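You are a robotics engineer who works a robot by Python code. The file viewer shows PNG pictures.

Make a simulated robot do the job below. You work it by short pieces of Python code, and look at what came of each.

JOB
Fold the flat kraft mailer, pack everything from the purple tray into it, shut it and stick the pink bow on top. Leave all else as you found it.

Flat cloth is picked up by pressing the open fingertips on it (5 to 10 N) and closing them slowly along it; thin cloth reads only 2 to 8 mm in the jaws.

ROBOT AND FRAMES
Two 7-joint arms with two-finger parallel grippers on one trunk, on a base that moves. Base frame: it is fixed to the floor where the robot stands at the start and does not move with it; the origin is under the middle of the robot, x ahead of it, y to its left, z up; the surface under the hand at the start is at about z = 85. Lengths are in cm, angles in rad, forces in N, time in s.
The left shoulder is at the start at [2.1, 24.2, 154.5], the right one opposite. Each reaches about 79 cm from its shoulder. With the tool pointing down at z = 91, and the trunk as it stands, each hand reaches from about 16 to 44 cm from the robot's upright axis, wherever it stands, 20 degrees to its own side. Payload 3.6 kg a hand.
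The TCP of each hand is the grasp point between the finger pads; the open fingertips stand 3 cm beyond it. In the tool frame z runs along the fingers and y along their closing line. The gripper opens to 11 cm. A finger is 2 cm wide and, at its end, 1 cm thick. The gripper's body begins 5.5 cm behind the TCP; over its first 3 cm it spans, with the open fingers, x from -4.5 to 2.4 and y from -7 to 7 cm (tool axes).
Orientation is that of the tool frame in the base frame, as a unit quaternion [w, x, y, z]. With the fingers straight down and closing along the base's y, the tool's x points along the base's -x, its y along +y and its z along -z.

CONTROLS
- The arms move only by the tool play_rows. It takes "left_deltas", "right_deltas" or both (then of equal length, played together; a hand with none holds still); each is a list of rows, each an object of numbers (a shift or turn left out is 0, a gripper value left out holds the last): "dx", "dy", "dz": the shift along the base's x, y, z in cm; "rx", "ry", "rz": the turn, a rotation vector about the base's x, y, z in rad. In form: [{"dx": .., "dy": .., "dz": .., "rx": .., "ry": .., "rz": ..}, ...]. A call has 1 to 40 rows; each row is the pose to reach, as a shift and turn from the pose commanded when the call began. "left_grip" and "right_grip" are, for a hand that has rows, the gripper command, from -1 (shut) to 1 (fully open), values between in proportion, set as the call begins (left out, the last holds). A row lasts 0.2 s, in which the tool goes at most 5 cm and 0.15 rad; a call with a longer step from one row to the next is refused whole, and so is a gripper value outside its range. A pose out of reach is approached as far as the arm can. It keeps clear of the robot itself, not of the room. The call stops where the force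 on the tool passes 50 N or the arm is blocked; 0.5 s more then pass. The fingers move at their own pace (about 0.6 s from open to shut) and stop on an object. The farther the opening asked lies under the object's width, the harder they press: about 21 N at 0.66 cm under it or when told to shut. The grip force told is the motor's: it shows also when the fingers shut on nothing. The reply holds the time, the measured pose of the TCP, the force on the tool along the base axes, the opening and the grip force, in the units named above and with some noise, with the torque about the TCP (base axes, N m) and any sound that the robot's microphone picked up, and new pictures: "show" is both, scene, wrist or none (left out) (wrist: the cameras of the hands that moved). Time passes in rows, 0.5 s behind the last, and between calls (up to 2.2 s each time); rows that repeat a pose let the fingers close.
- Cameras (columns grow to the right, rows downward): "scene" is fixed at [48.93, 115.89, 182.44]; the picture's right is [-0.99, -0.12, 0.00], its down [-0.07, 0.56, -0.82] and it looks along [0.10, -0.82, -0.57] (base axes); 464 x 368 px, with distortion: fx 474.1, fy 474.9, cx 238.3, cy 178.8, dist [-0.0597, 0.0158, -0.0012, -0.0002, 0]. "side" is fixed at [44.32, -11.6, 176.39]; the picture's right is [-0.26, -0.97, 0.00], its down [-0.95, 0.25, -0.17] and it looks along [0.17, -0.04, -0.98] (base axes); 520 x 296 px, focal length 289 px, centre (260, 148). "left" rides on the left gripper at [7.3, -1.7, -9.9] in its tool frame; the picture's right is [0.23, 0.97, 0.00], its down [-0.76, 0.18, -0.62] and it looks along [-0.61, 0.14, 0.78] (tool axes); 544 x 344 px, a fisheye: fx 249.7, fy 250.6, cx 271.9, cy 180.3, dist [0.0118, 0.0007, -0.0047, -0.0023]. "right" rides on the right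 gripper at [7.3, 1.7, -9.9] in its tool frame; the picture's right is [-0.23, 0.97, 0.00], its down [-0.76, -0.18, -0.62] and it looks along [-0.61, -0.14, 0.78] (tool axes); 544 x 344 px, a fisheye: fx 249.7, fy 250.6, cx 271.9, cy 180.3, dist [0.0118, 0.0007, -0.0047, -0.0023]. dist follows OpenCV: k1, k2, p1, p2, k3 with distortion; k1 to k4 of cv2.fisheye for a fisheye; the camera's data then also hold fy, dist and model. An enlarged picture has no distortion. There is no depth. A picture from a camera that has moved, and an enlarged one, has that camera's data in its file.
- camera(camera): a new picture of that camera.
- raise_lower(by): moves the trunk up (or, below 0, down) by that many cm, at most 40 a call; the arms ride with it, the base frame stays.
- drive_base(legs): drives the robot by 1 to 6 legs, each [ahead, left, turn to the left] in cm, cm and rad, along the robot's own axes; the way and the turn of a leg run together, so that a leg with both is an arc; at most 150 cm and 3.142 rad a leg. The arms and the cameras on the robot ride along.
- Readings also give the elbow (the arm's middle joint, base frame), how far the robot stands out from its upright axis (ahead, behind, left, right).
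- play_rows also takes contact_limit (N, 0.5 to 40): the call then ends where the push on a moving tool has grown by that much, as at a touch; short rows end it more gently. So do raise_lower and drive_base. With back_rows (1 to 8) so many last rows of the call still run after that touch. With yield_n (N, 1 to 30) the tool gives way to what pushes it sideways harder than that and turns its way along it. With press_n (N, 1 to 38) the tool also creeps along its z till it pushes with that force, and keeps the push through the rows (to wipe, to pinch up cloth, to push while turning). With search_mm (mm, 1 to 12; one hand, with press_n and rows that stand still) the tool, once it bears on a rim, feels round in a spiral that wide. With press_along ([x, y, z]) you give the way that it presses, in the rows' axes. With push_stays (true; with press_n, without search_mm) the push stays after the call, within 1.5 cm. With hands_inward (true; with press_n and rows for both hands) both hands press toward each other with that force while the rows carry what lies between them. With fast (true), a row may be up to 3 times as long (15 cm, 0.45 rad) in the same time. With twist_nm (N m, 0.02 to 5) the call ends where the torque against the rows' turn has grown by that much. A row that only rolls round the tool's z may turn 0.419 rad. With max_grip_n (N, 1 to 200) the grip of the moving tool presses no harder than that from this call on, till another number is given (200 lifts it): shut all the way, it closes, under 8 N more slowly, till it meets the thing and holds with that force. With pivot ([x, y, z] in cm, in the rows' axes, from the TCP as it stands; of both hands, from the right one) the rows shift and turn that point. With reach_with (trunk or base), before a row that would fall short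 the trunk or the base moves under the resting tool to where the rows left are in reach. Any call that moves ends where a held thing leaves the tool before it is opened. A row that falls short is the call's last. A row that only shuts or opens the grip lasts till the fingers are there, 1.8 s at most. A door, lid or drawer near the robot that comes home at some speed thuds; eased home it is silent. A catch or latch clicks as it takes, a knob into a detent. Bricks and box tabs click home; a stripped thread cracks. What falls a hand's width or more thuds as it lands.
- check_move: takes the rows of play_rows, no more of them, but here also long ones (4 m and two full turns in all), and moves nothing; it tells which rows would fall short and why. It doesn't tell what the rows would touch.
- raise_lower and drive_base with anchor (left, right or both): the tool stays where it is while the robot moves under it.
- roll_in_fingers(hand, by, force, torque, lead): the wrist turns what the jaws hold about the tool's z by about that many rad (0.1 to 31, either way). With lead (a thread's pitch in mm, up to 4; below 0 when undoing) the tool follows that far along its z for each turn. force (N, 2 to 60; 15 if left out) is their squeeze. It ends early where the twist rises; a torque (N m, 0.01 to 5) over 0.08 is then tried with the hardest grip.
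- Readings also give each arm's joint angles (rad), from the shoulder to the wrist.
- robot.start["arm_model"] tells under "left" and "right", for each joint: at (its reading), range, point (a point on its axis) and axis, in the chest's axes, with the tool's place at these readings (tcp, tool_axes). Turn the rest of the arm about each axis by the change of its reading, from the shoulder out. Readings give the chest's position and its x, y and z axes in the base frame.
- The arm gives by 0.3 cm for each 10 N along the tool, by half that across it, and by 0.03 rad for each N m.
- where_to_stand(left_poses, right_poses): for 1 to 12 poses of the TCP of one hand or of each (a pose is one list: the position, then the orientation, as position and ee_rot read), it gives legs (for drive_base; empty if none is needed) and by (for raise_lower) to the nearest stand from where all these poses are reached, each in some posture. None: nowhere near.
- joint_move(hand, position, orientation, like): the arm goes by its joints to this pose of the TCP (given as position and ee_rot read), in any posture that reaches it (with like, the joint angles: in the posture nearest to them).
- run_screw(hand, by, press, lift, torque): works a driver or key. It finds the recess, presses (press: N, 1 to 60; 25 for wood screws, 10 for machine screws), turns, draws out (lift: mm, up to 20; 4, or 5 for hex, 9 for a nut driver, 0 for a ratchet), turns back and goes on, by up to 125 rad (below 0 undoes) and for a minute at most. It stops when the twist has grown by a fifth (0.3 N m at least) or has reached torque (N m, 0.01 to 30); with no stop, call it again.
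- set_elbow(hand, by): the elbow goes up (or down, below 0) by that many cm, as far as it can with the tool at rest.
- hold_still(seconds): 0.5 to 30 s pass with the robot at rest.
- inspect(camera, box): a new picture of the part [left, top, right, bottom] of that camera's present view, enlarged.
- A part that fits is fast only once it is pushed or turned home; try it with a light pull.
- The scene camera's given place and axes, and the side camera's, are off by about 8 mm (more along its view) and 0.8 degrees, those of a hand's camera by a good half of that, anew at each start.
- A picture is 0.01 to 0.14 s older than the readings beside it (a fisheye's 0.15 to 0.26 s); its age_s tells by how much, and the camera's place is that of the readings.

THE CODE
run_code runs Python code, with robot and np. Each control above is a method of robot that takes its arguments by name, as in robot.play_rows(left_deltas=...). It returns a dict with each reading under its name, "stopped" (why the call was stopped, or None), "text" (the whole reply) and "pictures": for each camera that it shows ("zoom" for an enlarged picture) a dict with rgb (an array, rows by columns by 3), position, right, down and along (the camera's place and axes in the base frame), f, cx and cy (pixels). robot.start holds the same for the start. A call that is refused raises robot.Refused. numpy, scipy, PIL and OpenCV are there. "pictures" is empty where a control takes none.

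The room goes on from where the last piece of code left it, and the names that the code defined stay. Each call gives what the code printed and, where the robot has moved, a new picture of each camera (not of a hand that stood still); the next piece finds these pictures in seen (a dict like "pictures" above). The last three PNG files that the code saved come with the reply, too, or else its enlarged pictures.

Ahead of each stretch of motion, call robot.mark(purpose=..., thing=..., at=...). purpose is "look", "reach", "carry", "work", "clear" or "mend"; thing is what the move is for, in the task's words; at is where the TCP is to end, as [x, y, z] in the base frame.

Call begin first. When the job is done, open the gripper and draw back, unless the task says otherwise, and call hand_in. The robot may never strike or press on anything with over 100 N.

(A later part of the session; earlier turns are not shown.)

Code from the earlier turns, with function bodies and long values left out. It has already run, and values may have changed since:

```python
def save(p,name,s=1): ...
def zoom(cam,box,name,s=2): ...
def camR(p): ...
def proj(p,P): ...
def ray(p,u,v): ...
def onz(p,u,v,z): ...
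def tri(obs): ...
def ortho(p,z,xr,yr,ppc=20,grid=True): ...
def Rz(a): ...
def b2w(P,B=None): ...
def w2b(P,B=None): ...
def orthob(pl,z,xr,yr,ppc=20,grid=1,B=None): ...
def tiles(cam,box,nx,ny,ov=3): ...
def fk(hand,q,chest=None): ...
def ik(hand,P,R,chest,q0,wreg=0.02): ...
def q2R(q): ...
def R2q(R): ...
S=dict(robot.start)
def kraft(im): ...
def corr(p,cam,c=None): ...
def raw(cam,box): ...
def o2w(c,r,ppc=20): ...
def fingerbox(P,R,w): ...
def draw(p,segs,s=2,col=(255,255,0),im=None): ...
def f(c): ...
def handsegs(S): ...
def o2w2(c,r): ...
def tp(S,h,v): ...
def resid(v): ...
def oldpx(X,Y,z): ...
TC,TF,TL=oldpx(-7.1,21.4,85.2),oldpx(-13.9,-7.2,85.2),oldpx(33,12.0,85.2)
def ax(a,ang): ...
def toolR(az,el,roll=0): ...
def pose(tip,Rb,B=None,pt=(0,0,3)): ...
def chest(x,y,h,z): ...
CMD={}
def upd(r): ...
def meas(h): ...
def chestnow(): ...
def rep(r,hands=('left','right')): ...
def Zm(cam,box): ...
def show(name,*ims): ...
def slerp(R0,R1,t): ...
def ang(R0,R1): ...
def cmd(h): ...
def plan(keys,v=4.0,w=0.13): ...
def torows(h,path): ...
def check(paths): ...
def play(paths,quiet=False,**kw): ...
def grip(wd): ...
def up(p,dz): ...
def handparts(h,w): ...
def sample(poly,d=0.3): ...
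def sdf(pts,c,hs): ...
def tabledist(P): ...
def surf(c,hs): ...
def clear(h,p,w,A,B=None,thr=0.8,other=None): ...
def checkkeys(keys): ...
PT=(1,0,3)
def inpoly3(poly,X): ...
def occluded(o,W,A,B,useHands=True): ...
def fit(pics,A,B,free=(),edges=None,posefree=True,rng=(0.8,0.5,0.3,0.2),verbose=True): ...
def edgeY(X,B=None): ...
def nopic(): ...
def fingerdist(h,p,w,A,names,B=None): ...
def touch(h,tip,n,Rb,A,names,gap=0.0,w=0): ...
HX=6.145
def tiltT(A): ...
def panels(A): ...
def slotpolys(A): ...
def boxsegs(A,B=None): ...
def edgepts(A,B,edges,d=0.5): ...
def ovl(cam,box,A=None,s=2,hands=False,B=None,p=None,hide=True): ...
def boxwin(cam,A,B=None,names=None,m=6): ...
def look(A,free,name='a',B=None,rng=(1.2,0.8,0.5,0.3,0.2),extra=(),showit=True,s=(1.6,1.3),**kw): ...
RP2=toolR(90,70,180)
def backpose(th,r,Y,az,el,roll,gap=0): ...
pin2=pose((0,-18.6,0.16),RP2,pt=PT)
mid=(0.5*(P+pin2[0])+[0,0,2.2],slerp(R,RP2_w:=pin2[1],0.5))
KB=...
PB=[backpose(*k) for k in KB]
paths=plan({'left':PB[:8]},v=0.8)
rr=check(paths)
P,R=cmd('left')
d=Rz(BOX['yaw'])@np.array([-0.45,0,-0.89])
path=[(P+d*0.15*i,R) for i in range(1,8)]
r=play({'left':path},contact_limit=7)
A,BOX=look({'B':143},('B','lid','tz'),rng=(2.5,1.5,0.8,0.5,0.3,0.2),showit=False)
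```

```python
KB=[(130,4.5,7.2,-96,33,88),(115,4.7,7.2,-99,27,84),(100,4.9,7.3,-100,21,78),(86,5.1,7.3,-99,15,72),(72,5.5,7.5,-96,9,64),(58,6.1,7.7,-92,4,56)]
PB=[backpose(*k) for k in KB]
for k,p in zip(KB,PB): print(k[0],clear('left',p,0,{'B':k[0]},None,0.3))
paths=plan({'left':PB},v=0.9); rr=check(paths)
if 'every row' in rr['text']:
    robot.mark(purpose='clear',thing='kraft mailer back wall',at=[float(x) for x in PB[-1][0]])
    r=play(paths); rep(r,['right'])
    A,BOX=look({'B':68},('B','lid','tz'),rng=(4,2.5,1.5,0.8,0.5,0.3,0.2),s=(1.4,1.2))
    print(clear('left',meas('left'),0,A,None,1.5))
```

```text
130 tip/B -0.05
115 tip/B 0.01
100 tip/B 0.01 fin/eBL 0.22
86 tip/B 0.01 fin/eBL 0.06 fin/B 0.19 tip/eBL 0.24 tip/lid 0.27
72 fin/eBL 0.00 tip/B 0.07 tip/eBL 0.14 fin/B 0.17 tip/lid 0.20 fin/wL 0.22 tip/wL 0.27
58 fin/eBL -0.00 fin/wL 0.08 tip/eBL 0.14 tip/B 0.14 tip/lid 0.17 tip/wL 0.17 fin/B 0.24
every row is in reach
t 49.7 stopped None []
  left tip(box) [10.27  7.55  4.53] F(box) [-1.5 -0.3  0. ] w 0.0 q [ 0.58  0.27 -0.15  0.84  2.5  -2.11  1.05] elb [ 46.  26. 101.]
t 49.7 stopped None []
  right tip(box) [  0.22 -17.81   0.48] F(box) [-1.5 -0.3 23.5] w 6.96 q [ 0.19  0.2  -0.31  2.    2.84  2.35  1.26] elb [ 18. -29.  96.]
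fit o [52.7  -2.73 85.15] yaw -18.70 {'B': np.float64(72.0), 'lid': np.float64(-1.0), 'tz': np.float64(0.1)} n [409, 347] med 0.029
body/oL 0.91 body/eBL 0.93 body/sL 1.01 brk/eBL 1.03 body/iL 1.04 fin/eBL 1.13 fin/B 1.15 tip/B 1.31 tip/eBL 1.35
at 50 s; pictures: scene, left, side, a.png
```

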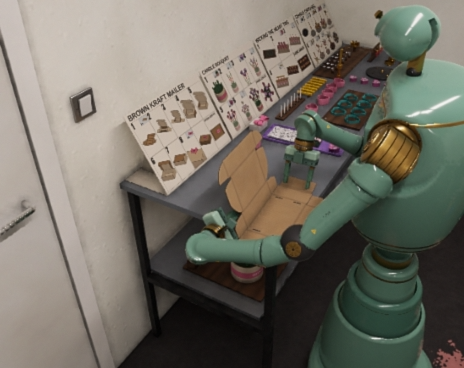

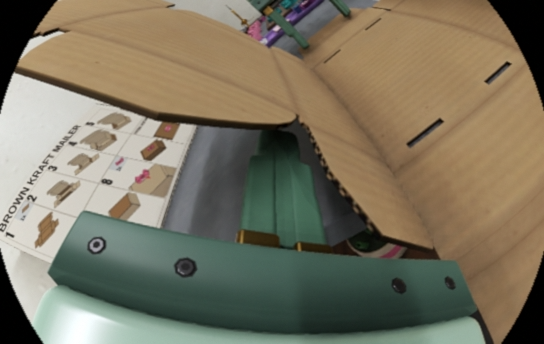

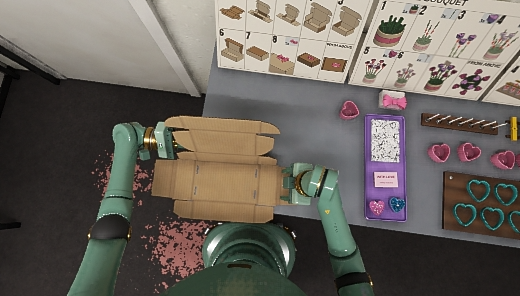

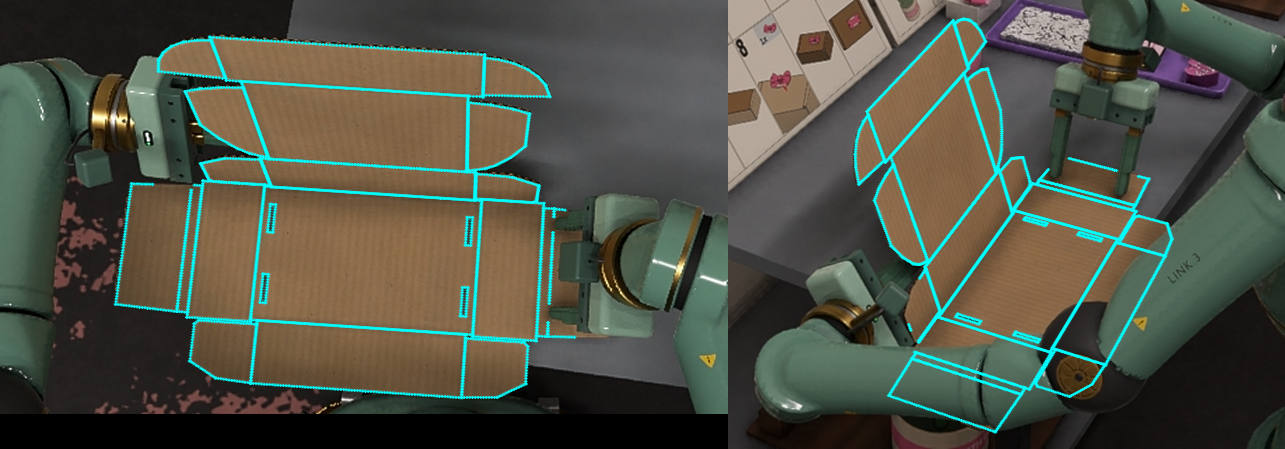

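```python
EY=9.53
def earpose(wall,side,th,a,Y,hh,el,w,tilt=1.0,roll=0):
    """wall 'B'/'F', side +1 left/-1 right; a: inner face of the pushing finger along the wall's inward normal; Y: |Y| of the tip"""
    sx=1 if wall=='B' else -1; t=np.radians(th); u=np.array([sx*np.cos(t),0,np.sin(t)]); n=np.array([-sx*np.sin(t),0,np.cos(t)])
    Rb=ax((0,1,0),sx*(90-th)*tilt)@toolR(-90*side,el,roll)
    pa=np.array([sx*HX,side*Y,0.08])+hh*u+a*n            # inner tip centre of the pushing finger
    yy=Rb[:,1]*np.sign(Rb[:,1]@n)
    return pose(pa-yy*w/2,Rb)
def earangle(h,p,w,A,name,lo=-5):
    # smallest fold angle at which the ear lies on the far side of the pushing finger
    for al in np.arange(160,lo,-2.0):
        if fingerdist(h,p,w,dict(A,**{name:al}),[name])<0.03: return al
    return None
WE=4.0
KE=[(-2.4,13.2,2.9,16,0.3),(-1,13.3,2.8,17,0.4),(1.3,13.4,2.7,18,0.6),(2.9,12.4,2.7,18,0.8),(3.7,10.8,2.7,18,1),(3.85,9.3,2.7,18,1),(3.85,7.2,2.7,18,1),(3.85,5.0,2.7,18,1)]
thB=73
PE=[earpose('B',1,thB,a,Y,hh,el,WE,tl) for a,Y,hh,el,tl in KE]
for k,p in zip(KE,PE):
    al=earangle('left',p,WE,{'B':thB},'eBL'); print(k,al,clear('left',p,WE,{'B':thB,'eBL':al or 0},None,0.6))
P,R=cmd('left'); paths=plan({'left':PE[:1]},v=1.5)
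for p in paths['left']: print(clear('left',p,WE,A,None,0.7),'|',clear('left',p,0,A,None,0.7))
check(plan({'left':PE})); nopic()
```

```text
(-2.4, 13.2, 2.9, 16, 0.3) None fin/eBL 0.52
(-1, 13.3, 2.8, 17, 0.4) 8.0 fin/eBL -0.03 tip/eBL 0.27
(1.3, 13.4, 2.7, 18, 0.6) 34.0 tip/eBL 0.04
(2.9, 12.4, 2.7, 18, 0.8) 58.0 tip/eBL 0.05
(3.7, 10.8, 2.7, 18, 1) 78.0 tip/eBL -0.08
(3.85, 9.3, 2.7, 18, 1) 98.0 tip/eBL -0.08 tip/B 0.07
(3.85, 7.2, 2.7, 18, 1) 124.0 tip/eBL -0.04 fin/B 0.07 tip/B 0.07 fin/eBL 0.07
(3.85, 5.0, 2.7, 18, 1) 138.0 cam/wL -0.18 tip/eBL -0.04 fin/eBL 0.07 tip/B 0.07 fin/B 0.07
fin/eBL 0.46 brk/eBL 0.49 | 
fin/eBL 0.23 tip/eBL 0.66 tip/B 0.69 | 
fin/eBL 0.09 tip/eBL 0.58 tip/B 0.65 | 
fin/eBL -0.04 tip/eBL 0.52 | 
fin/eBL -0.00 tip/eBL 0.52 | 
fin/eBL -0.02 tip/eBL 0.56 | 
fin/eBL 0.10 tip/eBL 0.67 | 
fin/eBL 0.24 | 
fin/eBL 0.48 | 
every row is in reach
at 50 s; pictures: scene, side, none.png
```

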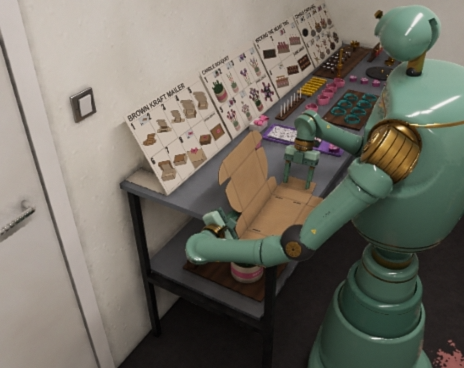

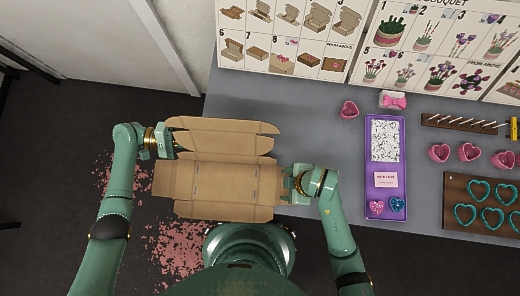

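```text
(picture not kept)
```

```python
KE=[(-2.4,13.2,2.9,16,0.3),(-1,13.3,2.8,17,0.4),(1.3,13.4,2.7,17,0.6),(2.9,12.4,2.7,17,0.8),(3.7,10.8,2.7,16,1),(3.85,9.3,2.8,15,1),(3.85,7.2,2.9,14,1),(3.85,5.2,3.0,13,1)]
PE=[earpose('B',1,thB,a,Y,hh,el,WE,tl) for a,Y,hh,el,tl in KE]
for k,p in list(zip(KE,PE))[-3:]:
    al=earangle('left',p,WE,{'B':thB},'eBL'); print(k,al,clear('left',p,WE,{'B':thB,'eBL':al or 0},None,0.8))
P,R=cmd('left'); mid=(0.55*P+0.45*PE[0][0]+Rz(BOX['yaw'])@[0.8,0,0],slerp(R,PE[0][1],0.45))
paths=plan({'left':[mid]+PE},v=[1.5,1.5]+[0.9]*7); print(len(paths['left'])); rr=check(paths)
if 'every row' in rr['text']:
    robot.mark(purpose='work',thing='kraft mailer ear',at=[float(x) for x in PE[-1][0]])
    r=play(paths,left_grip=grip(WE)); rep(r,['right'])
    A,BOX=look(dict(A,eBL=137),('B','lid','eBL'),rng=(1.5,0.8,0.5,0.3,0.2),showit=False)
    show('a',ovl('left',[130,0,480,260],A,1.3),ovl('side',boxwin('side',A,names=['eBL','base']),A,1.5))
```

```text
(3.85, 9.3, 2.8, 15, 1) 98.0 tip/eBL -0.00 tip/B 0.07
(3.85, 7.2, 2.9, 14, 1) 124.0 tip/eBL 0.04 fin/B 0.07 tip/B 0.07 fin/eBL 0.07 aux/iL 0.73
(3.85, 5.2, 3.0, 13, 1) 138.0 tip/eBL -0.04 fin/eBL 0.07 tip/B 0.07 fin/B 0.07 aux/oL 0.51 aux/sL 0.75 fin/lid 0.78
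27
every row is in reach
t 55.4 stopped None []
  left tip(box) [5.19 5.18 3.45] F(box) [1.  1.3 1.3] w 4.06 q [ 0.39  0.45 -0.39  1.26  2.44 -1.73  2.28] elb [ 42.  33. 100.]
t 55.4 stopped None []
  right tip(box) [  0.26 -17.83   0.48] F(box) [-2.7 -0.7 23. ] w 6.96 q [ 0.19  0.2  -0.31  2.    2.84  2.35  1.26] elb [ 18. -29.  96.]
fit o [52.71 -2.75 85.15] yaw -18.75 {'B': np.float64(75.7), 'lid': np.float64(-2.2), 'eBL': np.float64(143.6)} n [388, 366] med 0.030
at 55 s; pictures: scene, left, side, a.png
```

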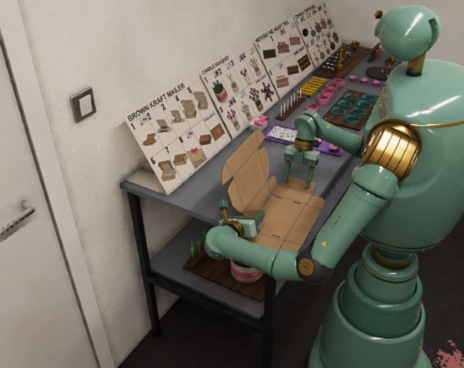

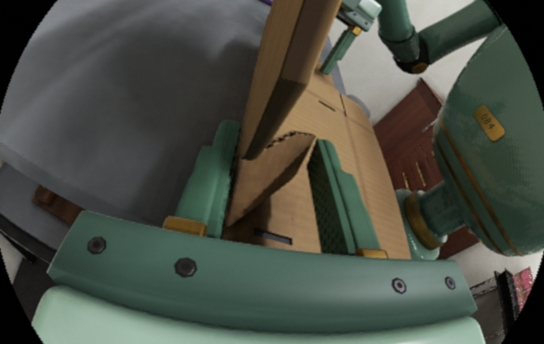

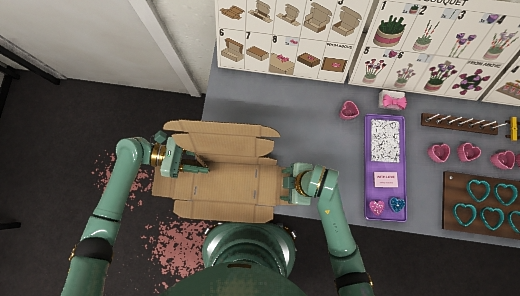

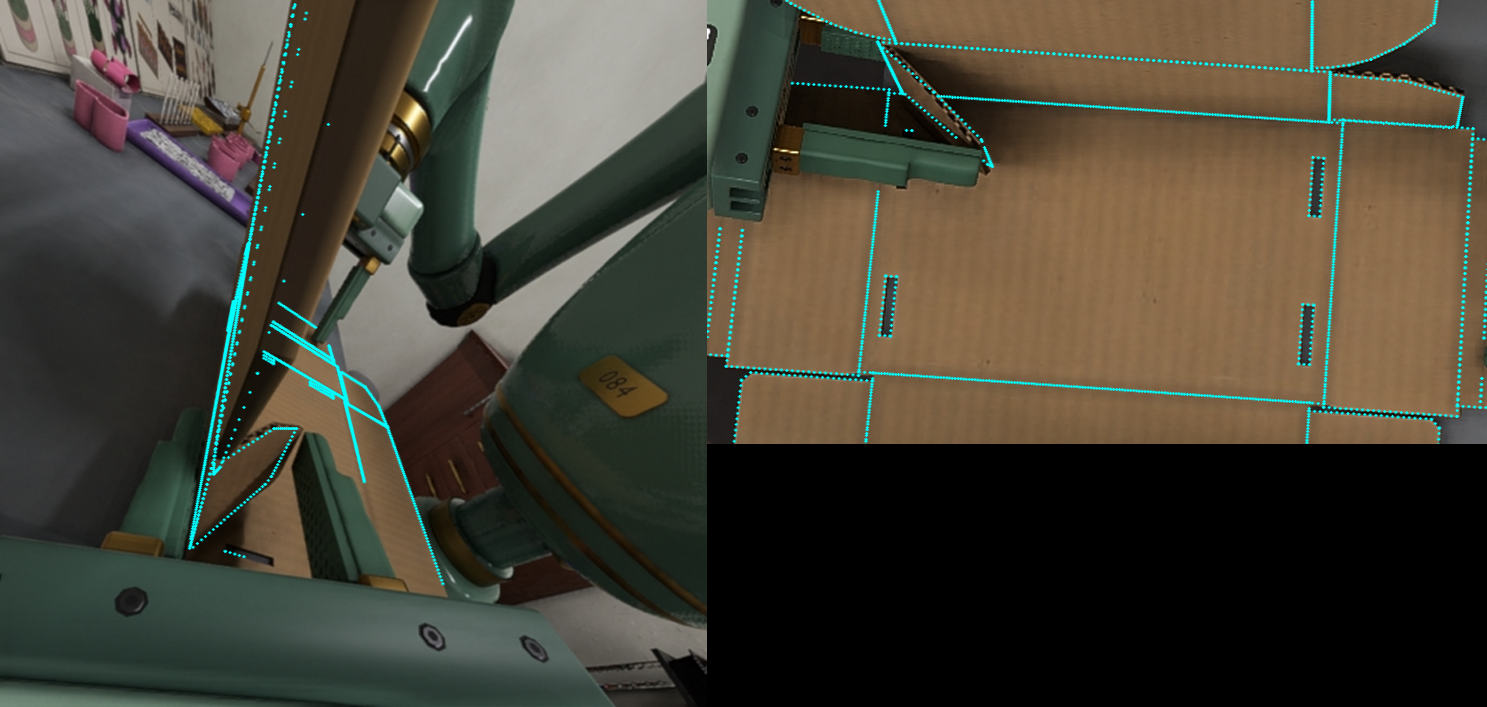

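```python
print(S['left_finger_force'],S['left_grip_width'])
p=earpose('B',1,thB,3.05,4.9,3.0,13,3.2,1)
print(clear('left',p,3.2,dict(A,B=73,eBL=145),None,0.8))
r=play({'left':[p]*8},left_grip=grip(3.1),max_grip_n=4); print(S['left_finger_force'],S['left_grip_width'])
pl=Zm('left',[215,100,380,260])
A,BOX=look(dict(A,eBL=143),('B','lid','eBL'),rng=(0.8,0.5,0.3,0.2),showit=False,extra=[pl])
show('a',ovl(0,0,A,1.3,p=pl),ovl('side',boxwin('side',A,names=['eBL']),A,1.5))
```

```text
0.4 4.06
tip/eBL -0.23 fin/eBL 0.11 fin/B 0.11 tip/B 0.11 aux/oL 0.38 aux/sL 0.68 cam/wL 0.73
   [cmd reset to measured] left [-0.34 -0.18 -0.14]
t 58.3 stopped stopped in row 8 (left hand): the held thing left the tool; the commanded pose is now the measured one ['stopped in row 8 (left hand): the held thing left the tool; the commanded pose is now the measured one']
  left tip(box) [5.39 4.61 3.27] F(box) [0.1 0.  1. ] w 3.4 q [ 0.4   0.44 -0.4   1.25  2.43 -1.72  2.28] elb [ 42.  32. 100.]
0.4 3.4
fit o [52.7  -2.74 85.15] yaw -18.68 {'B': np.float64(73.8), 'lid': np.float64(-2.0), 'eBL': np.float64(146.4)} n [379, 364, 31] med 0.031
at 58 s; pictures: scene, left, side, a.png
```

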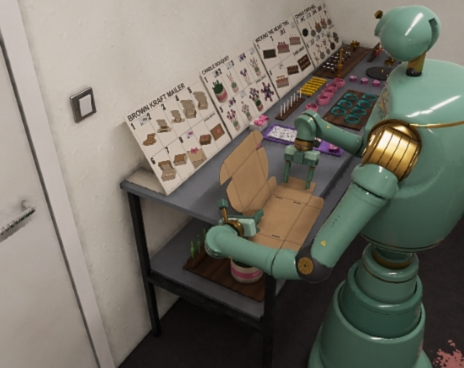

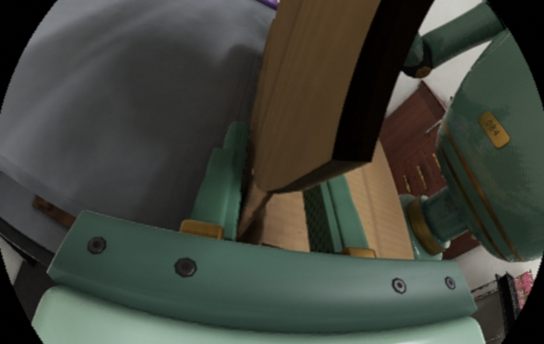

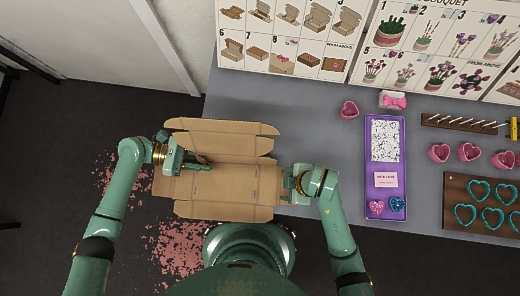

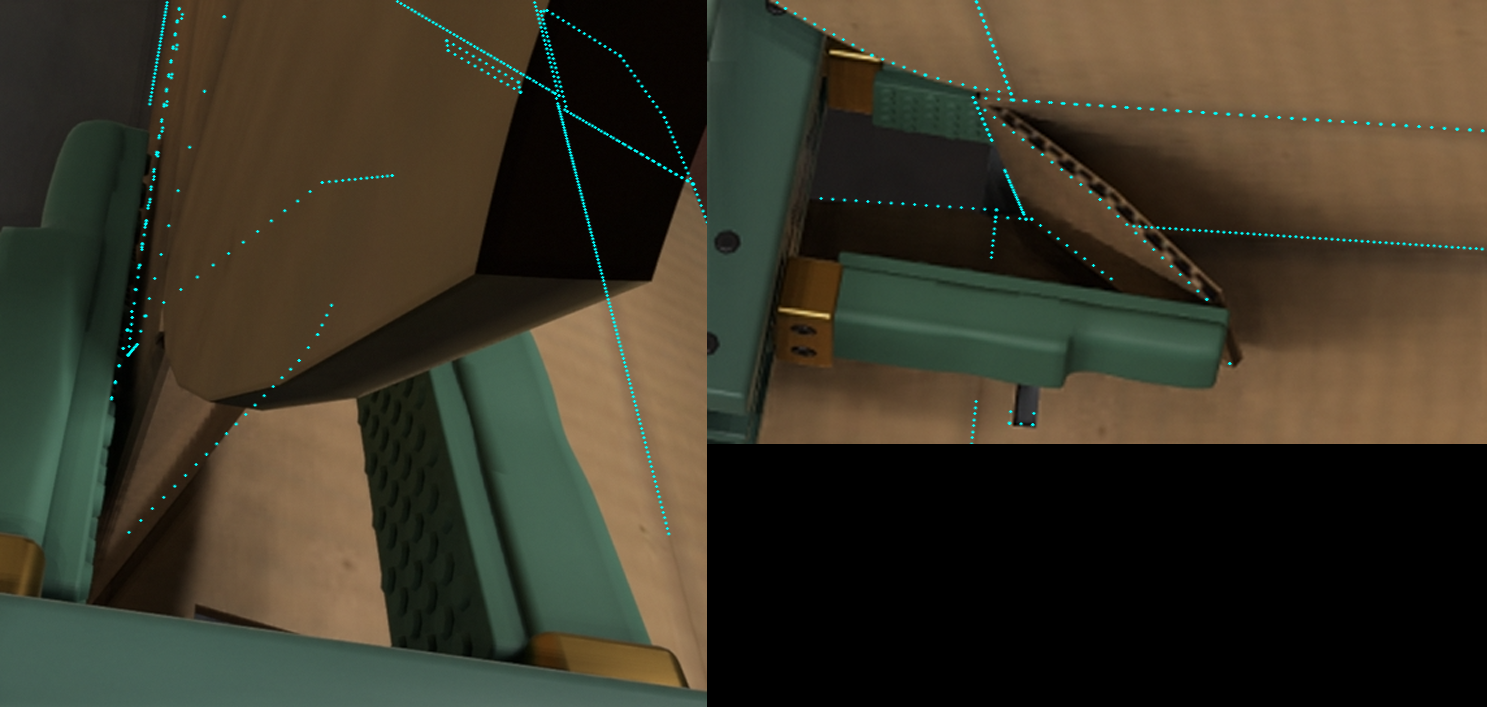

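```python
print(w2b(TC),w2b(TF))
def frontpose(th,r,Y,az,el,roll,gap=0,h='left'):
    t=np.radians(th); return touch(h,(-HX-r*np.cos(t),Y,0.08+r*np.sin(t)),(-np.sin(t),0,-np.cos(t)),toolR(az,el,roll),{'F':th},['F','eFL','eFR'],gap)
def shift(p,d): return (p[0]+Rz(BOX['yaw'])@np.array(d,float),p[1])
KF=[(0,4.6,7.3,-82,0,90,0.5),(15,4.6,7.3,-82,0,90),(30,4.6,7.3,-81,0,90),(45,4.6,7.3,-79,2,90),(60,4.6,7.3,-77,6,90),(75,4.6,7.3,-76,12,90),(90,4.6,7.3,-76,19,90),(105,4.6,7.3,-77,25,90),(120,4.6,7.3,-79,31,90),(131,4.6,7.3,-82,35,90),(140,4.6,7.3,-85,38,90)]
PF=[frontpose(*k) for k in KF]
pin3=pose((1.0,-2.3,0.16),RP2,pt=PT); A1={'B':72,'eBL':85}
for k,p in zip(KF,PF): print(k[0],w2b(p[0]+3*p[1][:,2]).round(1),clear('left',p,0,dict(A1,F=k[0]),None,0.7,('right',pin3,0)))
print(clear('right',pin3,0,dict(A1,F=145),None,1.5),'|',clear('right',pin3,0,dict(A1,F=83,B=85),None,1.5))
c=cmd('left'); out1=shift(c,(0,3,0)); out2=shift(c,(-0.5,7.5,0.5))
out3=pose((-4,15,5),toolR(-86,20,35)); out4=pose((-12.5,15,3),toolR(-80,10,70)); out5=pose((-14.2,11.5,-1.2),toolR(-76,2,88)); out6=pose((-13,8.5,-2.2),toolR(-78,0,90))
paths=plan({'left':[out1,out2,out3,out4,out5,out6,PF[0]]},v=[1,1.5,3,3,2,2,1.5]); print(len(paths['left']))
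for i,p in enumerate(paths['left']):
    c=clear('left',p,3.4 if i<7 else 0,A1,None,0.6)
    if c and i>4: print(i,c)
check(paths); check(plan({'left':PF})); nopic()
```

```text
[-6.63  11.379  0.05 ] [ -8.732 -17.727   0.05 ]
0 [-10.7   7.3  -2.2] brk/eFL 0.50 body/eFL 0.66 fin/F 0.70 fin/eFL 0.70
15 [-11.    7.3  -0.4] fin/eFL -0.02 fin/F 0.02 brk/eFL 0.24 tip/F 0.41 tip/eFL 0.48
30 [-11.    7.3   0.9] fin/eFL -0.03 fin/F -0.03 tip/F 0.30 tip/eFL 0.45
45 [-10.6   7.3   2.2] fin/eFL 0.00 fin/F 0.02 tip/F 0.21 tip/eFL 0.40
60 [-9.7  7.3  3.3] fin/F 0.04 fin/eFL 0.05 tip/F 0.06 tip/eFL 0.30
75 [-8.6  7.3  4.2] tip/F 0.02 fin/F 0.31 fin/eFL 0.32 tip/eFL 0.42
90 [-7.3  7.3  4.7] tip/F 0.01 fin/F 0.44 fin/eFL 0.45 tip/eFL 0.55
105 [-6.1  7.3  4.8] tip/F 0.03 fin/eFL 0.48 tip/eFL 0.51 fin/F 0.59
120 [-4.9  7.3  4.7] tip/F 0.06 fin/eFL 0.58 tip/eFL 0.63
131 [-4.1  7.3  4.4] tip/F 0.07 fin/eFL 0.62 tip/eFL 0.70
140 [-3.4  7.3  4. ] tip/F 0.05
tip/base 0.02 tip/TABLE 0.16 fin/F 0.98 | tip/base 0.02 body/lid 0.04 tip/TABLE 0.16 body/wR 0.66
27
26 brk/eFL 0.50
every row is in reach
every row is in reach
at 58 s; pictures: scene, side, none.png
```

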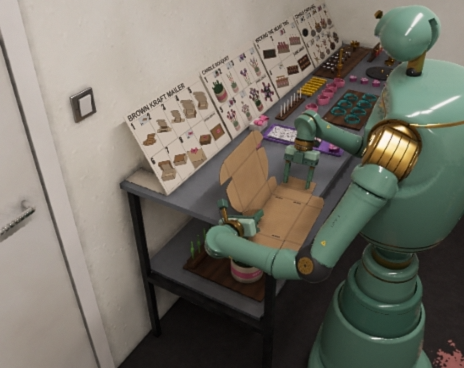

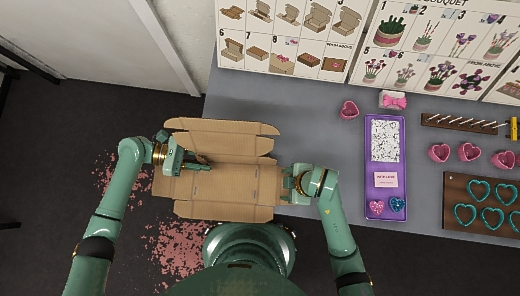

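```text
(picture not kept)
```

```python
def mark(purpose,thing,p): robot.mark(purpose=purpose,thing=thing,at=[round(float(x),1) for x in p[0]])
mark('clear','kraft mailer ear',out2)
r=play(plan({'left':[out1,out2]},v=[1,1.5]),left_grip=grip(4.0),max_grip_n=200,quiet=True)
mark('reach','kraft mailer front wall',PF[0])
r=play(plan({'left':[out3,out4,out5,out6]},v=[3,3,2,2]),left_grip=-1)
# right hand: unload, cross to the floor
def unpin(h,dz=1.6,**kw):
    P,R=cmd(h); r=play({h:[(P+[0,0,dz/2],R),(P+[0,0,dz],R)]},quiet=True,**kw); CMD[h]=meas(h); return r
mark('reach','kraft mailer',pin3)
unpin('right')
pin3=pose((0.9,-2.3,0.16),RP2,pt=PT)
P,R=cmd('right'); paths=plan({'right':[up((0.5*(P+pin3[0]),R),1.2),up(pin3,0.7),up(pin3,0.15)]},v=[3,3,0.6])
play(paths,right_grip=-1,quiet=True)
r=play({'right':[cmd('right')]*7},press_n=27,press_along=[0,0,-1],push_stays=True)
pl=Zm('left',[100,20,500,300])
A,BOX=look(dict(A,eBL=85,B=73),('B','lid','eBL'),rng=(1.5,0.8,0.5,0.3,0.2),s=(1.6,1.2))
```

```text
t 64.5 stopped None []
  left tip(box) [-12.85   8.59  -2.15] F(box) [0.3 0.4 0. ] w 0.0 q [-0.28  0.05  0.35  1.52  2.44 -2.18  0.38] elb [20. 29. 96.]
   [cmd reset to measured] right [-0.14 -0.02 -0.19]
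t 68.6 stopped None []
  right tip(box) [ 0.79 -1.42  0.46] F(box) [-2.8 -2.5 26.5] w 0.01 q [ 0.33 -0.12 -0.6   1.73  2.68  2.2   1.53] elb [ 25. -20.  97.]
fit o [52.7  -2.72 85.15] yaw -18.73 {'B': np.float64(71.8), 'lid': np.float64(-3.8), 'eBL': np.float64(82.0)} n [375, 390] med 0.031
at 69 s; pictures: scene, right, left, side, a.png
```

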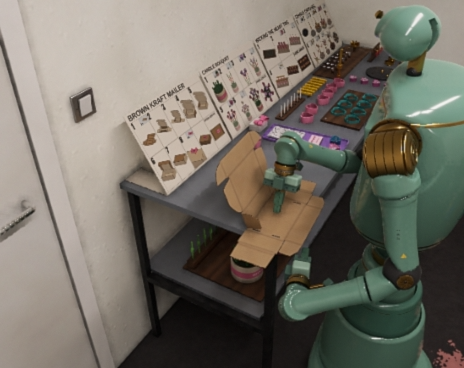

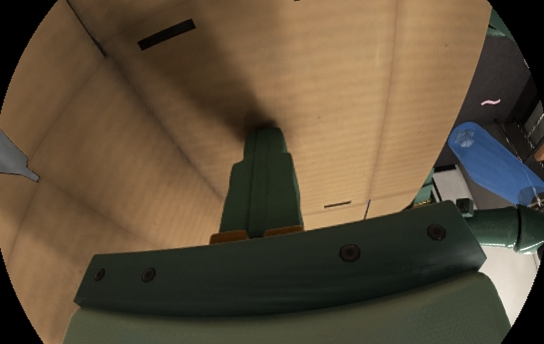

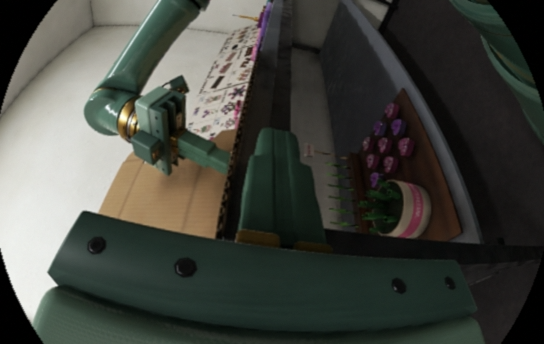

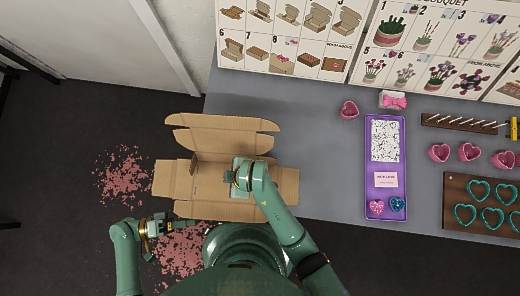

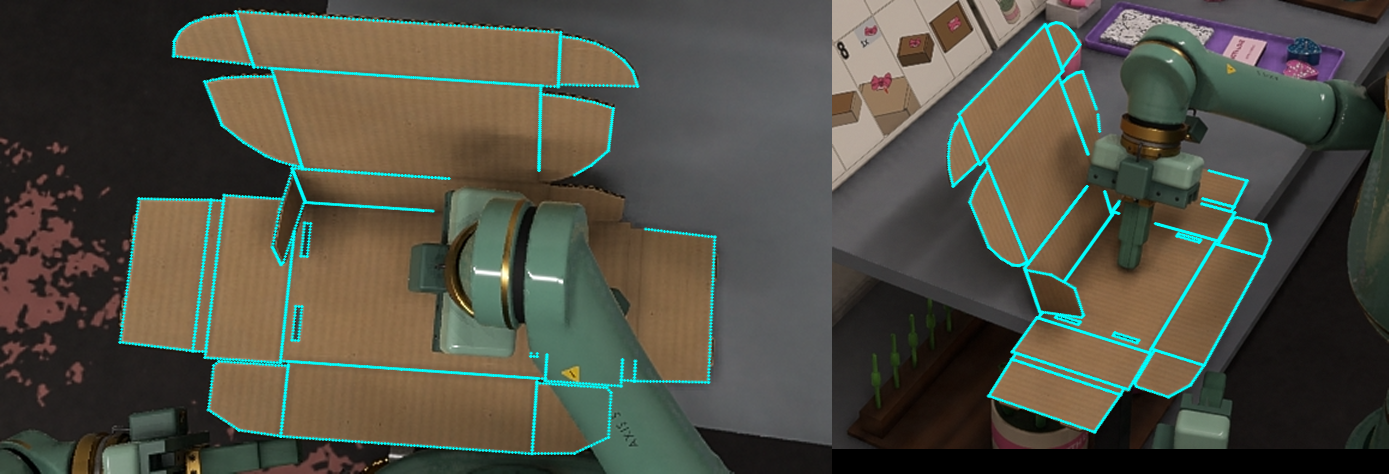

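```python
PF=[frontpose(*k) for k in KF]
paths=plan({'left':PF[:10]},v=[1.2]+[0.9]*9); print(len(paths['left']))
mark('work','kraft mailer front wall',PF[-1])
r=play(paths); rep(r,['right'])
A,BOX=look(dict(A,F=130),('F','B','lid','eBL'),rng=(1.5,0.8,0.5,0.3,0.2),s=(1.6,1.2))
```

```text
22
t 73.5 stopped None []
  left tip(box) [-4.01  7.24  4.46] F(box) [-4.5 -0.9 -0.1] w 0.0 q [-0.08  0.19  0.12  2.05  1.89 -2.07  1.02] elb [27. 30. 95.]
t 73.5 stopped None []
  right tip(box) [ 1.12 -1.27  0.47] F(box) [ 2.5  0.7 25. ] w 0.01 q [ 0.32 -0.13 -0.59  1.73  2.68  2.19  1.53] elb [ 25. -20.  97.]
fit o [52.93 -2.7  85.15] yaw -19.93 {'F': np.float64(125.3), 'B': np.float64(71.5), 'lid': np.float64(-3.6), 'eBL': np.float64(82.6)} n [288, 248] med 0.029
at 73 s; pictures: scene, left, side, a.png
```

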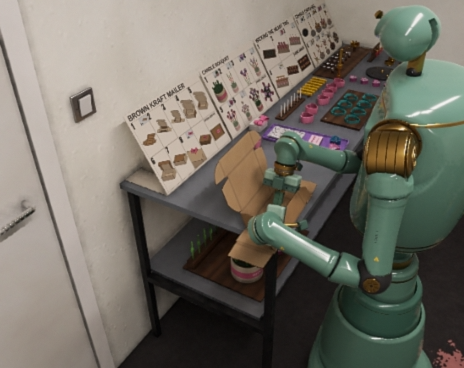

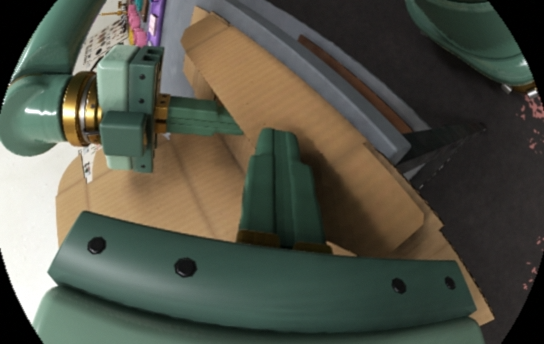

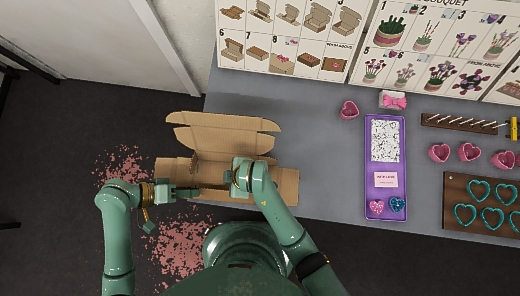

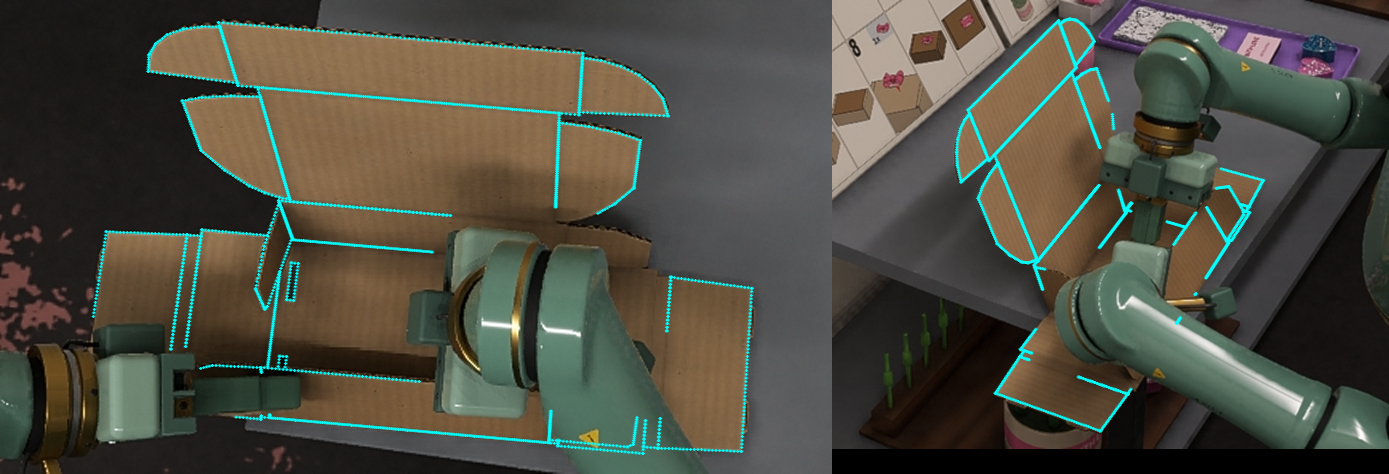

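```python
KF2=[(134,4.7,7.2,-84,37,90),(141,4.75,7.2,-86,39,90),(147,4.8,7.2,-87,41,90),(153,4.8,7.2,-88,43,90)]
PF2=[frontpose(*k) for k in KF2]
print(clear('right',meas('right'),0,dict(A,F=153),None,1.5),'|',clear('left',PF2[-1],0,dict(A,F=153),None,1))
paths=plan({'left':PF2},v=0.25); print(len(paths['left']))
r=play(paths,contact_limit=8); rep(r,['right'])
A,BOX=look(dict(A,F=144),('F','B','lid','eBL'),rng=(1.5,0.8,0.5,0.3,0.2),showit=False,extra=[Zm('left',[150,0,480,260])])
show('a',ovl('left',[150,0,480,260],A,1.5))
```

```text
tip/base -0.10 tip/TABLE 0.11 fin/F 0.48 tip/F 0.98 | tip/F -0.05 fin/eFL 0.79 fin/F 0.82 tip/eFL 0.89
13
   [cmd reset to measured] left [-0.69  0.38  0.77]
t 76.2 stopped stopped in row 11 (left hand): the force on the tool changed by as much as was asked; the commanded pose now lies on the row's line, as far along as the tool got ["stopped in row 11 (left hand): the force on the tool changed by as much as was asked; the commanded pose now lies on the row's line, as far along as the tool got"]
  left tip(box) [-3.13  7.23  4.14] F(box) [-6.4  1.7  1.1] w 0.0 q [ 0.03  0.27  0.01  1.99  1.91 -2.14  1.09] elb [32. 31. 96.]
t 76.2 stopped stopped in row 11 (left hand): the force on the tool changed by as much as was asked; the commanded pose now lies on the row's line, as far along as the tool got ["stopped in row 11 (left hand): the force on the tool changed by as much as was asked; the commanded pose now lies on the row's line, as far along as the tool got"]
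  right tip(box) [ 0.99 -1.35  0.47] F(box) [ 4.1 -0.2 26.3] w 0.01 q [ 0.32 -0.13 -0.59  1.73  2.68  2.19  1.53] elb [ 25. -20.  97.]
fit o [53.04 -2.73 85.15] yaw -20.60 {'F': np.float64(137.0), 'B': np.float64(71.2), 'lid': np.float64(-3.6), 'eBL': np.float64(83.2)} n [277, 250, 117] med 0.038
at 76 s; pictures: scene, left, side, a.png
```

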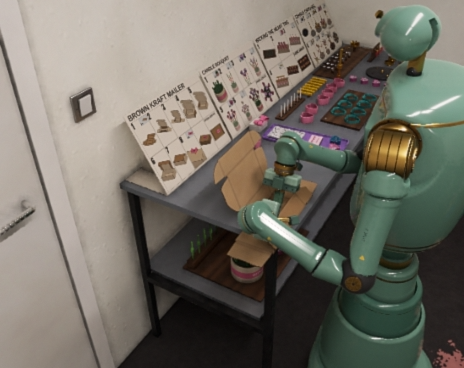

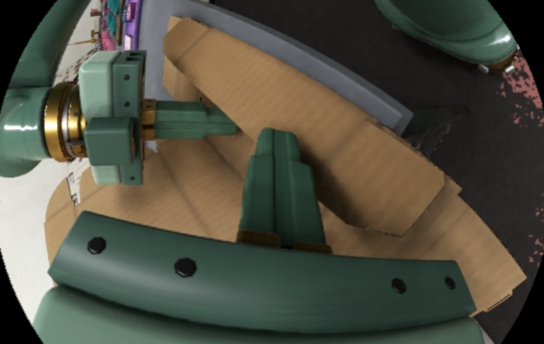

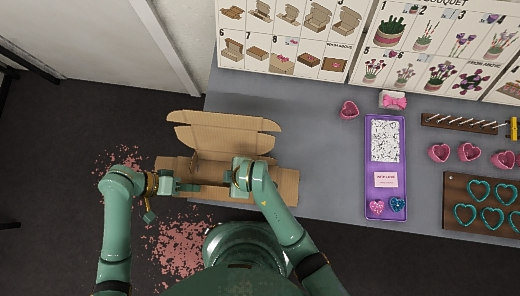

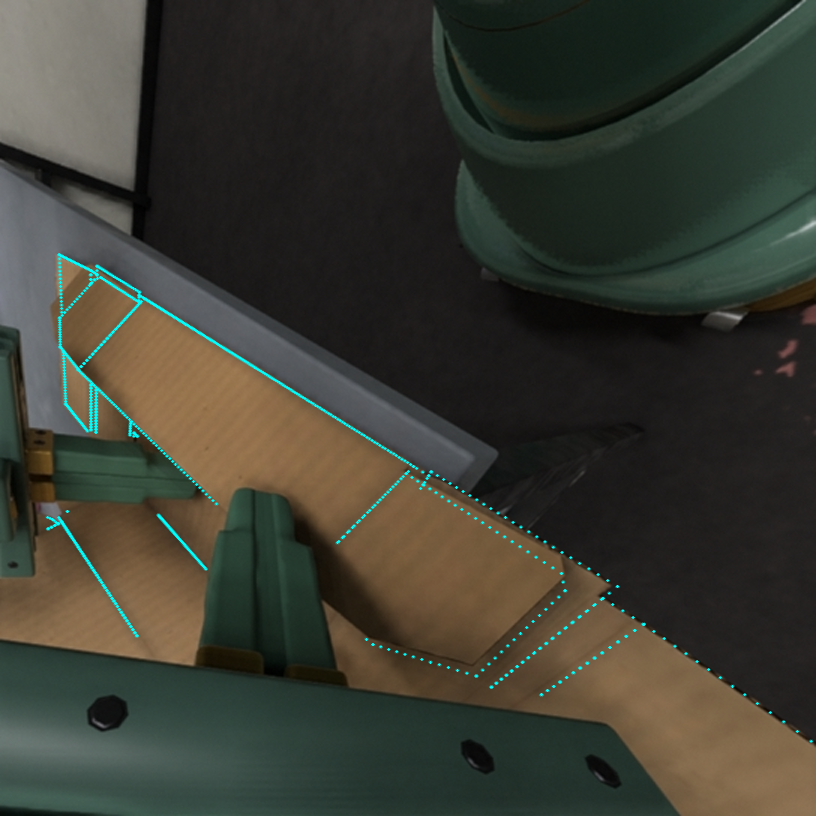

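```python
for i in range(2):
    r=upd(robot.hold_still(seconds=3)); rep(r,['left'])
nopic()
```

```text
t 79.2 stopped None []
  left tip(box) [-3.29  7.18  4.12] F(box) [-6.6 -0.8  1.5] w 0.0 q [ 0.04  0.27  0.01  1.99  1.9  -2.15  1.09] elb [32. 31. 96.]
t 82.2 stopped None []
  left tip(box) [-3.28  7.19  4.12] F(box) [-7.7 -0.3  2.3] w 0.0 q [ 0.04  0.27  0.01  1.99  1.9  -2.14  1.09] elb [32. 31. 96.]
at 82 s; pictures: scene, side, none.png
```

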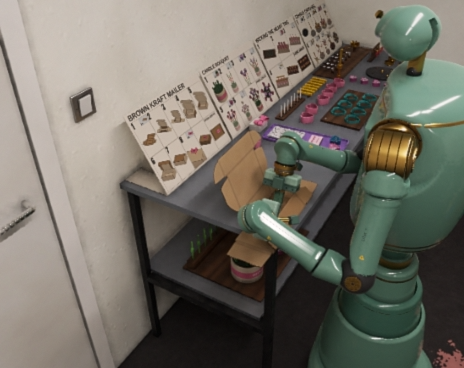

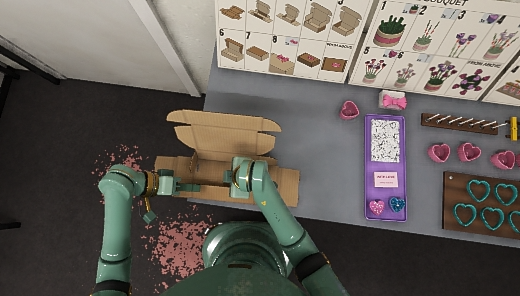

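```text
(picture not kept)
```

```python
KF3=[(124,4.6,7.2,-82,33,88),(108,4.6,7.3,-79,26,82),(92,4.6,7.5,-78,20,74),(78,4.5,7.9,-78,15,62),(62,4.3,9.2,-80,13,45)]
PF3=[frontpose(*k) for k in KF3]
thF=74
e0=earpose('F',1,thF,-2.7,13.2,2.9,16,WE,0.3)
p1=plan({'left':PF3},v=1.0)
for p in p1['left'][-5:]: print(clear('left',p,0,dict(A,F=thF),None,0.6))
mark('clear','kraft mailer front wall',PF3[-1])
rr=check(p1)
if 'every row' in rr['text']:
    r=play(p1); rep(r,['right'])
    A,BOX=look(dict(A,F=75),('F','B','lid','eBL'),rng=(1.5,0.8,0.5,0.3,0.2),s=(1.6,1.2))
    print(clear('left',meas('left'),0,A,None,1.5))
```

```text
tip/F -0.56 fin/eFL -0.51 tip/eFL -0.36 fin/F 0.01
fin/eFL -0.23 tip/F -0.13 tip/eFL 0.03 fin/F 0.29
fin/eFL 0.10 tip/F 0.29 tip/eFL 0.38
fin/eFL 0.48

every row is in reach
t 84.8 stopped None []
  left tip(box) [-9.48  9.23  2.78] F(box) [ 0.6 -1.7 -0.4] w 0.0 q [-0.27  0.27  0.2   1.83  2.27 -1.91  1.35] elb [23. 35. 97.]
t 84.8 stopped None []
  right tip(box) [ 0.9  -1.35  0.47] F(box) [ 3.8 -0.6 26.4] w 0.01 q [ 0.32 -0.13 -0.59  1.72  2.68  2.19  1.53] elb [ 25. -20.  97.]
fit o [53.04 -2.71 85.15] yaw -20.77 {'F': np.float64(80.6), 'B': np.float64(71.1), 'lid': np.float64(-3.6), 'eBL': np.float64(81.9)} n [341, 322] med 0.032
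fin/eFL 1.25 tip/eFL 1.45 tip/F 1.45
at 85 s; pictures: scene, left, side, a.png
```

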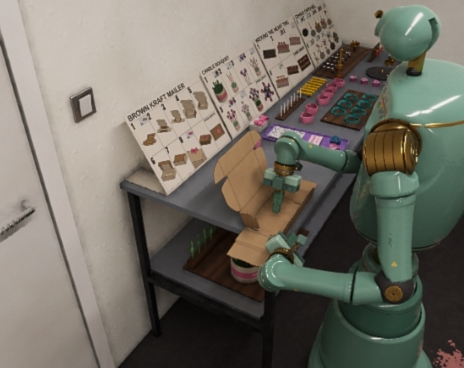

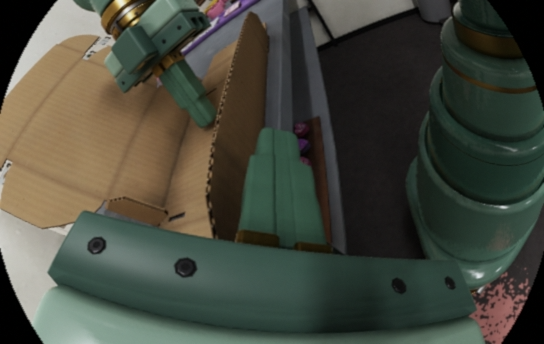

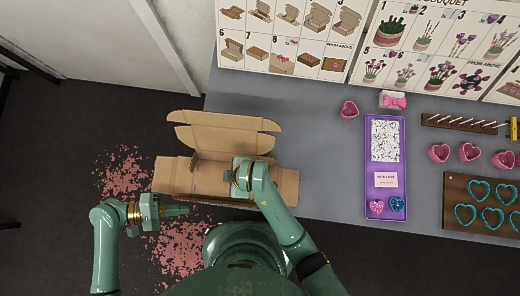

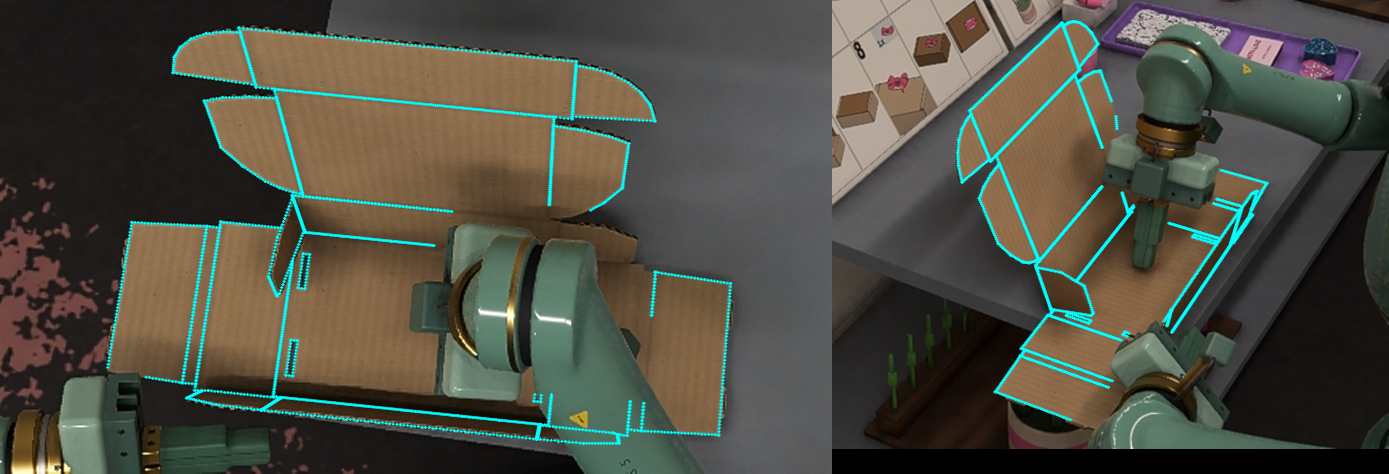

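```python
ZK={'edge':Zm('left',[190,150,240,235])}
thF=80
KE=[(-2.5,13.2,2.9,16,0.3),(-1,13.3,2.8,17,0.4),(1.3,13.4,2.7,17,0.6),(2.9,12.4,2.7,17,0.8),(3.3,10.9,2.7,17,1),(3.3,9.3,2.7,17,1),(3.3,7.2,2.8,16,1),(3.3,4.7,2.8,16,1)]
WE2=3.45
PE=[earpose('F',1,thF,a,Y,hh,el,WE2,tl) for a,Y,hh,el,tl in KE]
for k,p in zip(KE,PE):
    al=earangle('left',p,WE2,dict(A,F=thF),'eFL'); print(k,al,clear('left',p,WE2,dict(A,F=thF,eFL=al or 0),None,0.7,('right',meas('right'),0)))
P,R=cmd('left'); mid=(0.55*P+0.45*PE[0][0]+Rz(BOX['yaw'])@[-0.7,0,0],slerp(R,PE[0][1],0.45))
paths=plan({'left':[mid]+PE},v=[1.5,1.5]+[0.9]*7); print(len(paths['left'])); rr=check(paths)
for p in paths['left'][:6]: print(clear('left',p,WE2,A,None,0.4))
show('a',ovl(0,0,A,1.3,p=ZK['edge']))
```

```text
(-2.5, 13.2, 2.9, 16, 0.3) None 
(-1, 13.3, 2.8, 17, 0.4) 6.0 fin/eFL -0.11 tip/eFL 0.24
(1.3, 13.4, 2.7, 17, 0.6) 34.0 tip/eFL 0.04
(2.9, 12.4, 2.7, 17, 0.8) 56.0 tip/eFL -0.00
(3.3, 10.9, 2.7, 17, 1) 76.0 tip/eFL 0.02
(3.3, 9.3, 2.7, 17, 1) 98.0 tip/eFL -0.07 tip/F 0.10
(3.3, 7.2, 2.8, 16, 1) 128.0 tip/eFL -0.06 tip/F 0.10 fin/eFL 0.10 fin/F 0.10
(3.3, 4.7, 2.8, 16, 1) 146.0 tip/eFL 0.01 fin/F 0.10 tip/F 0.10 fin/eFL 0.10
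24
every row is in reach
fin/eFL 0.27
at 85 s; pictures: scene, side, a.png
```

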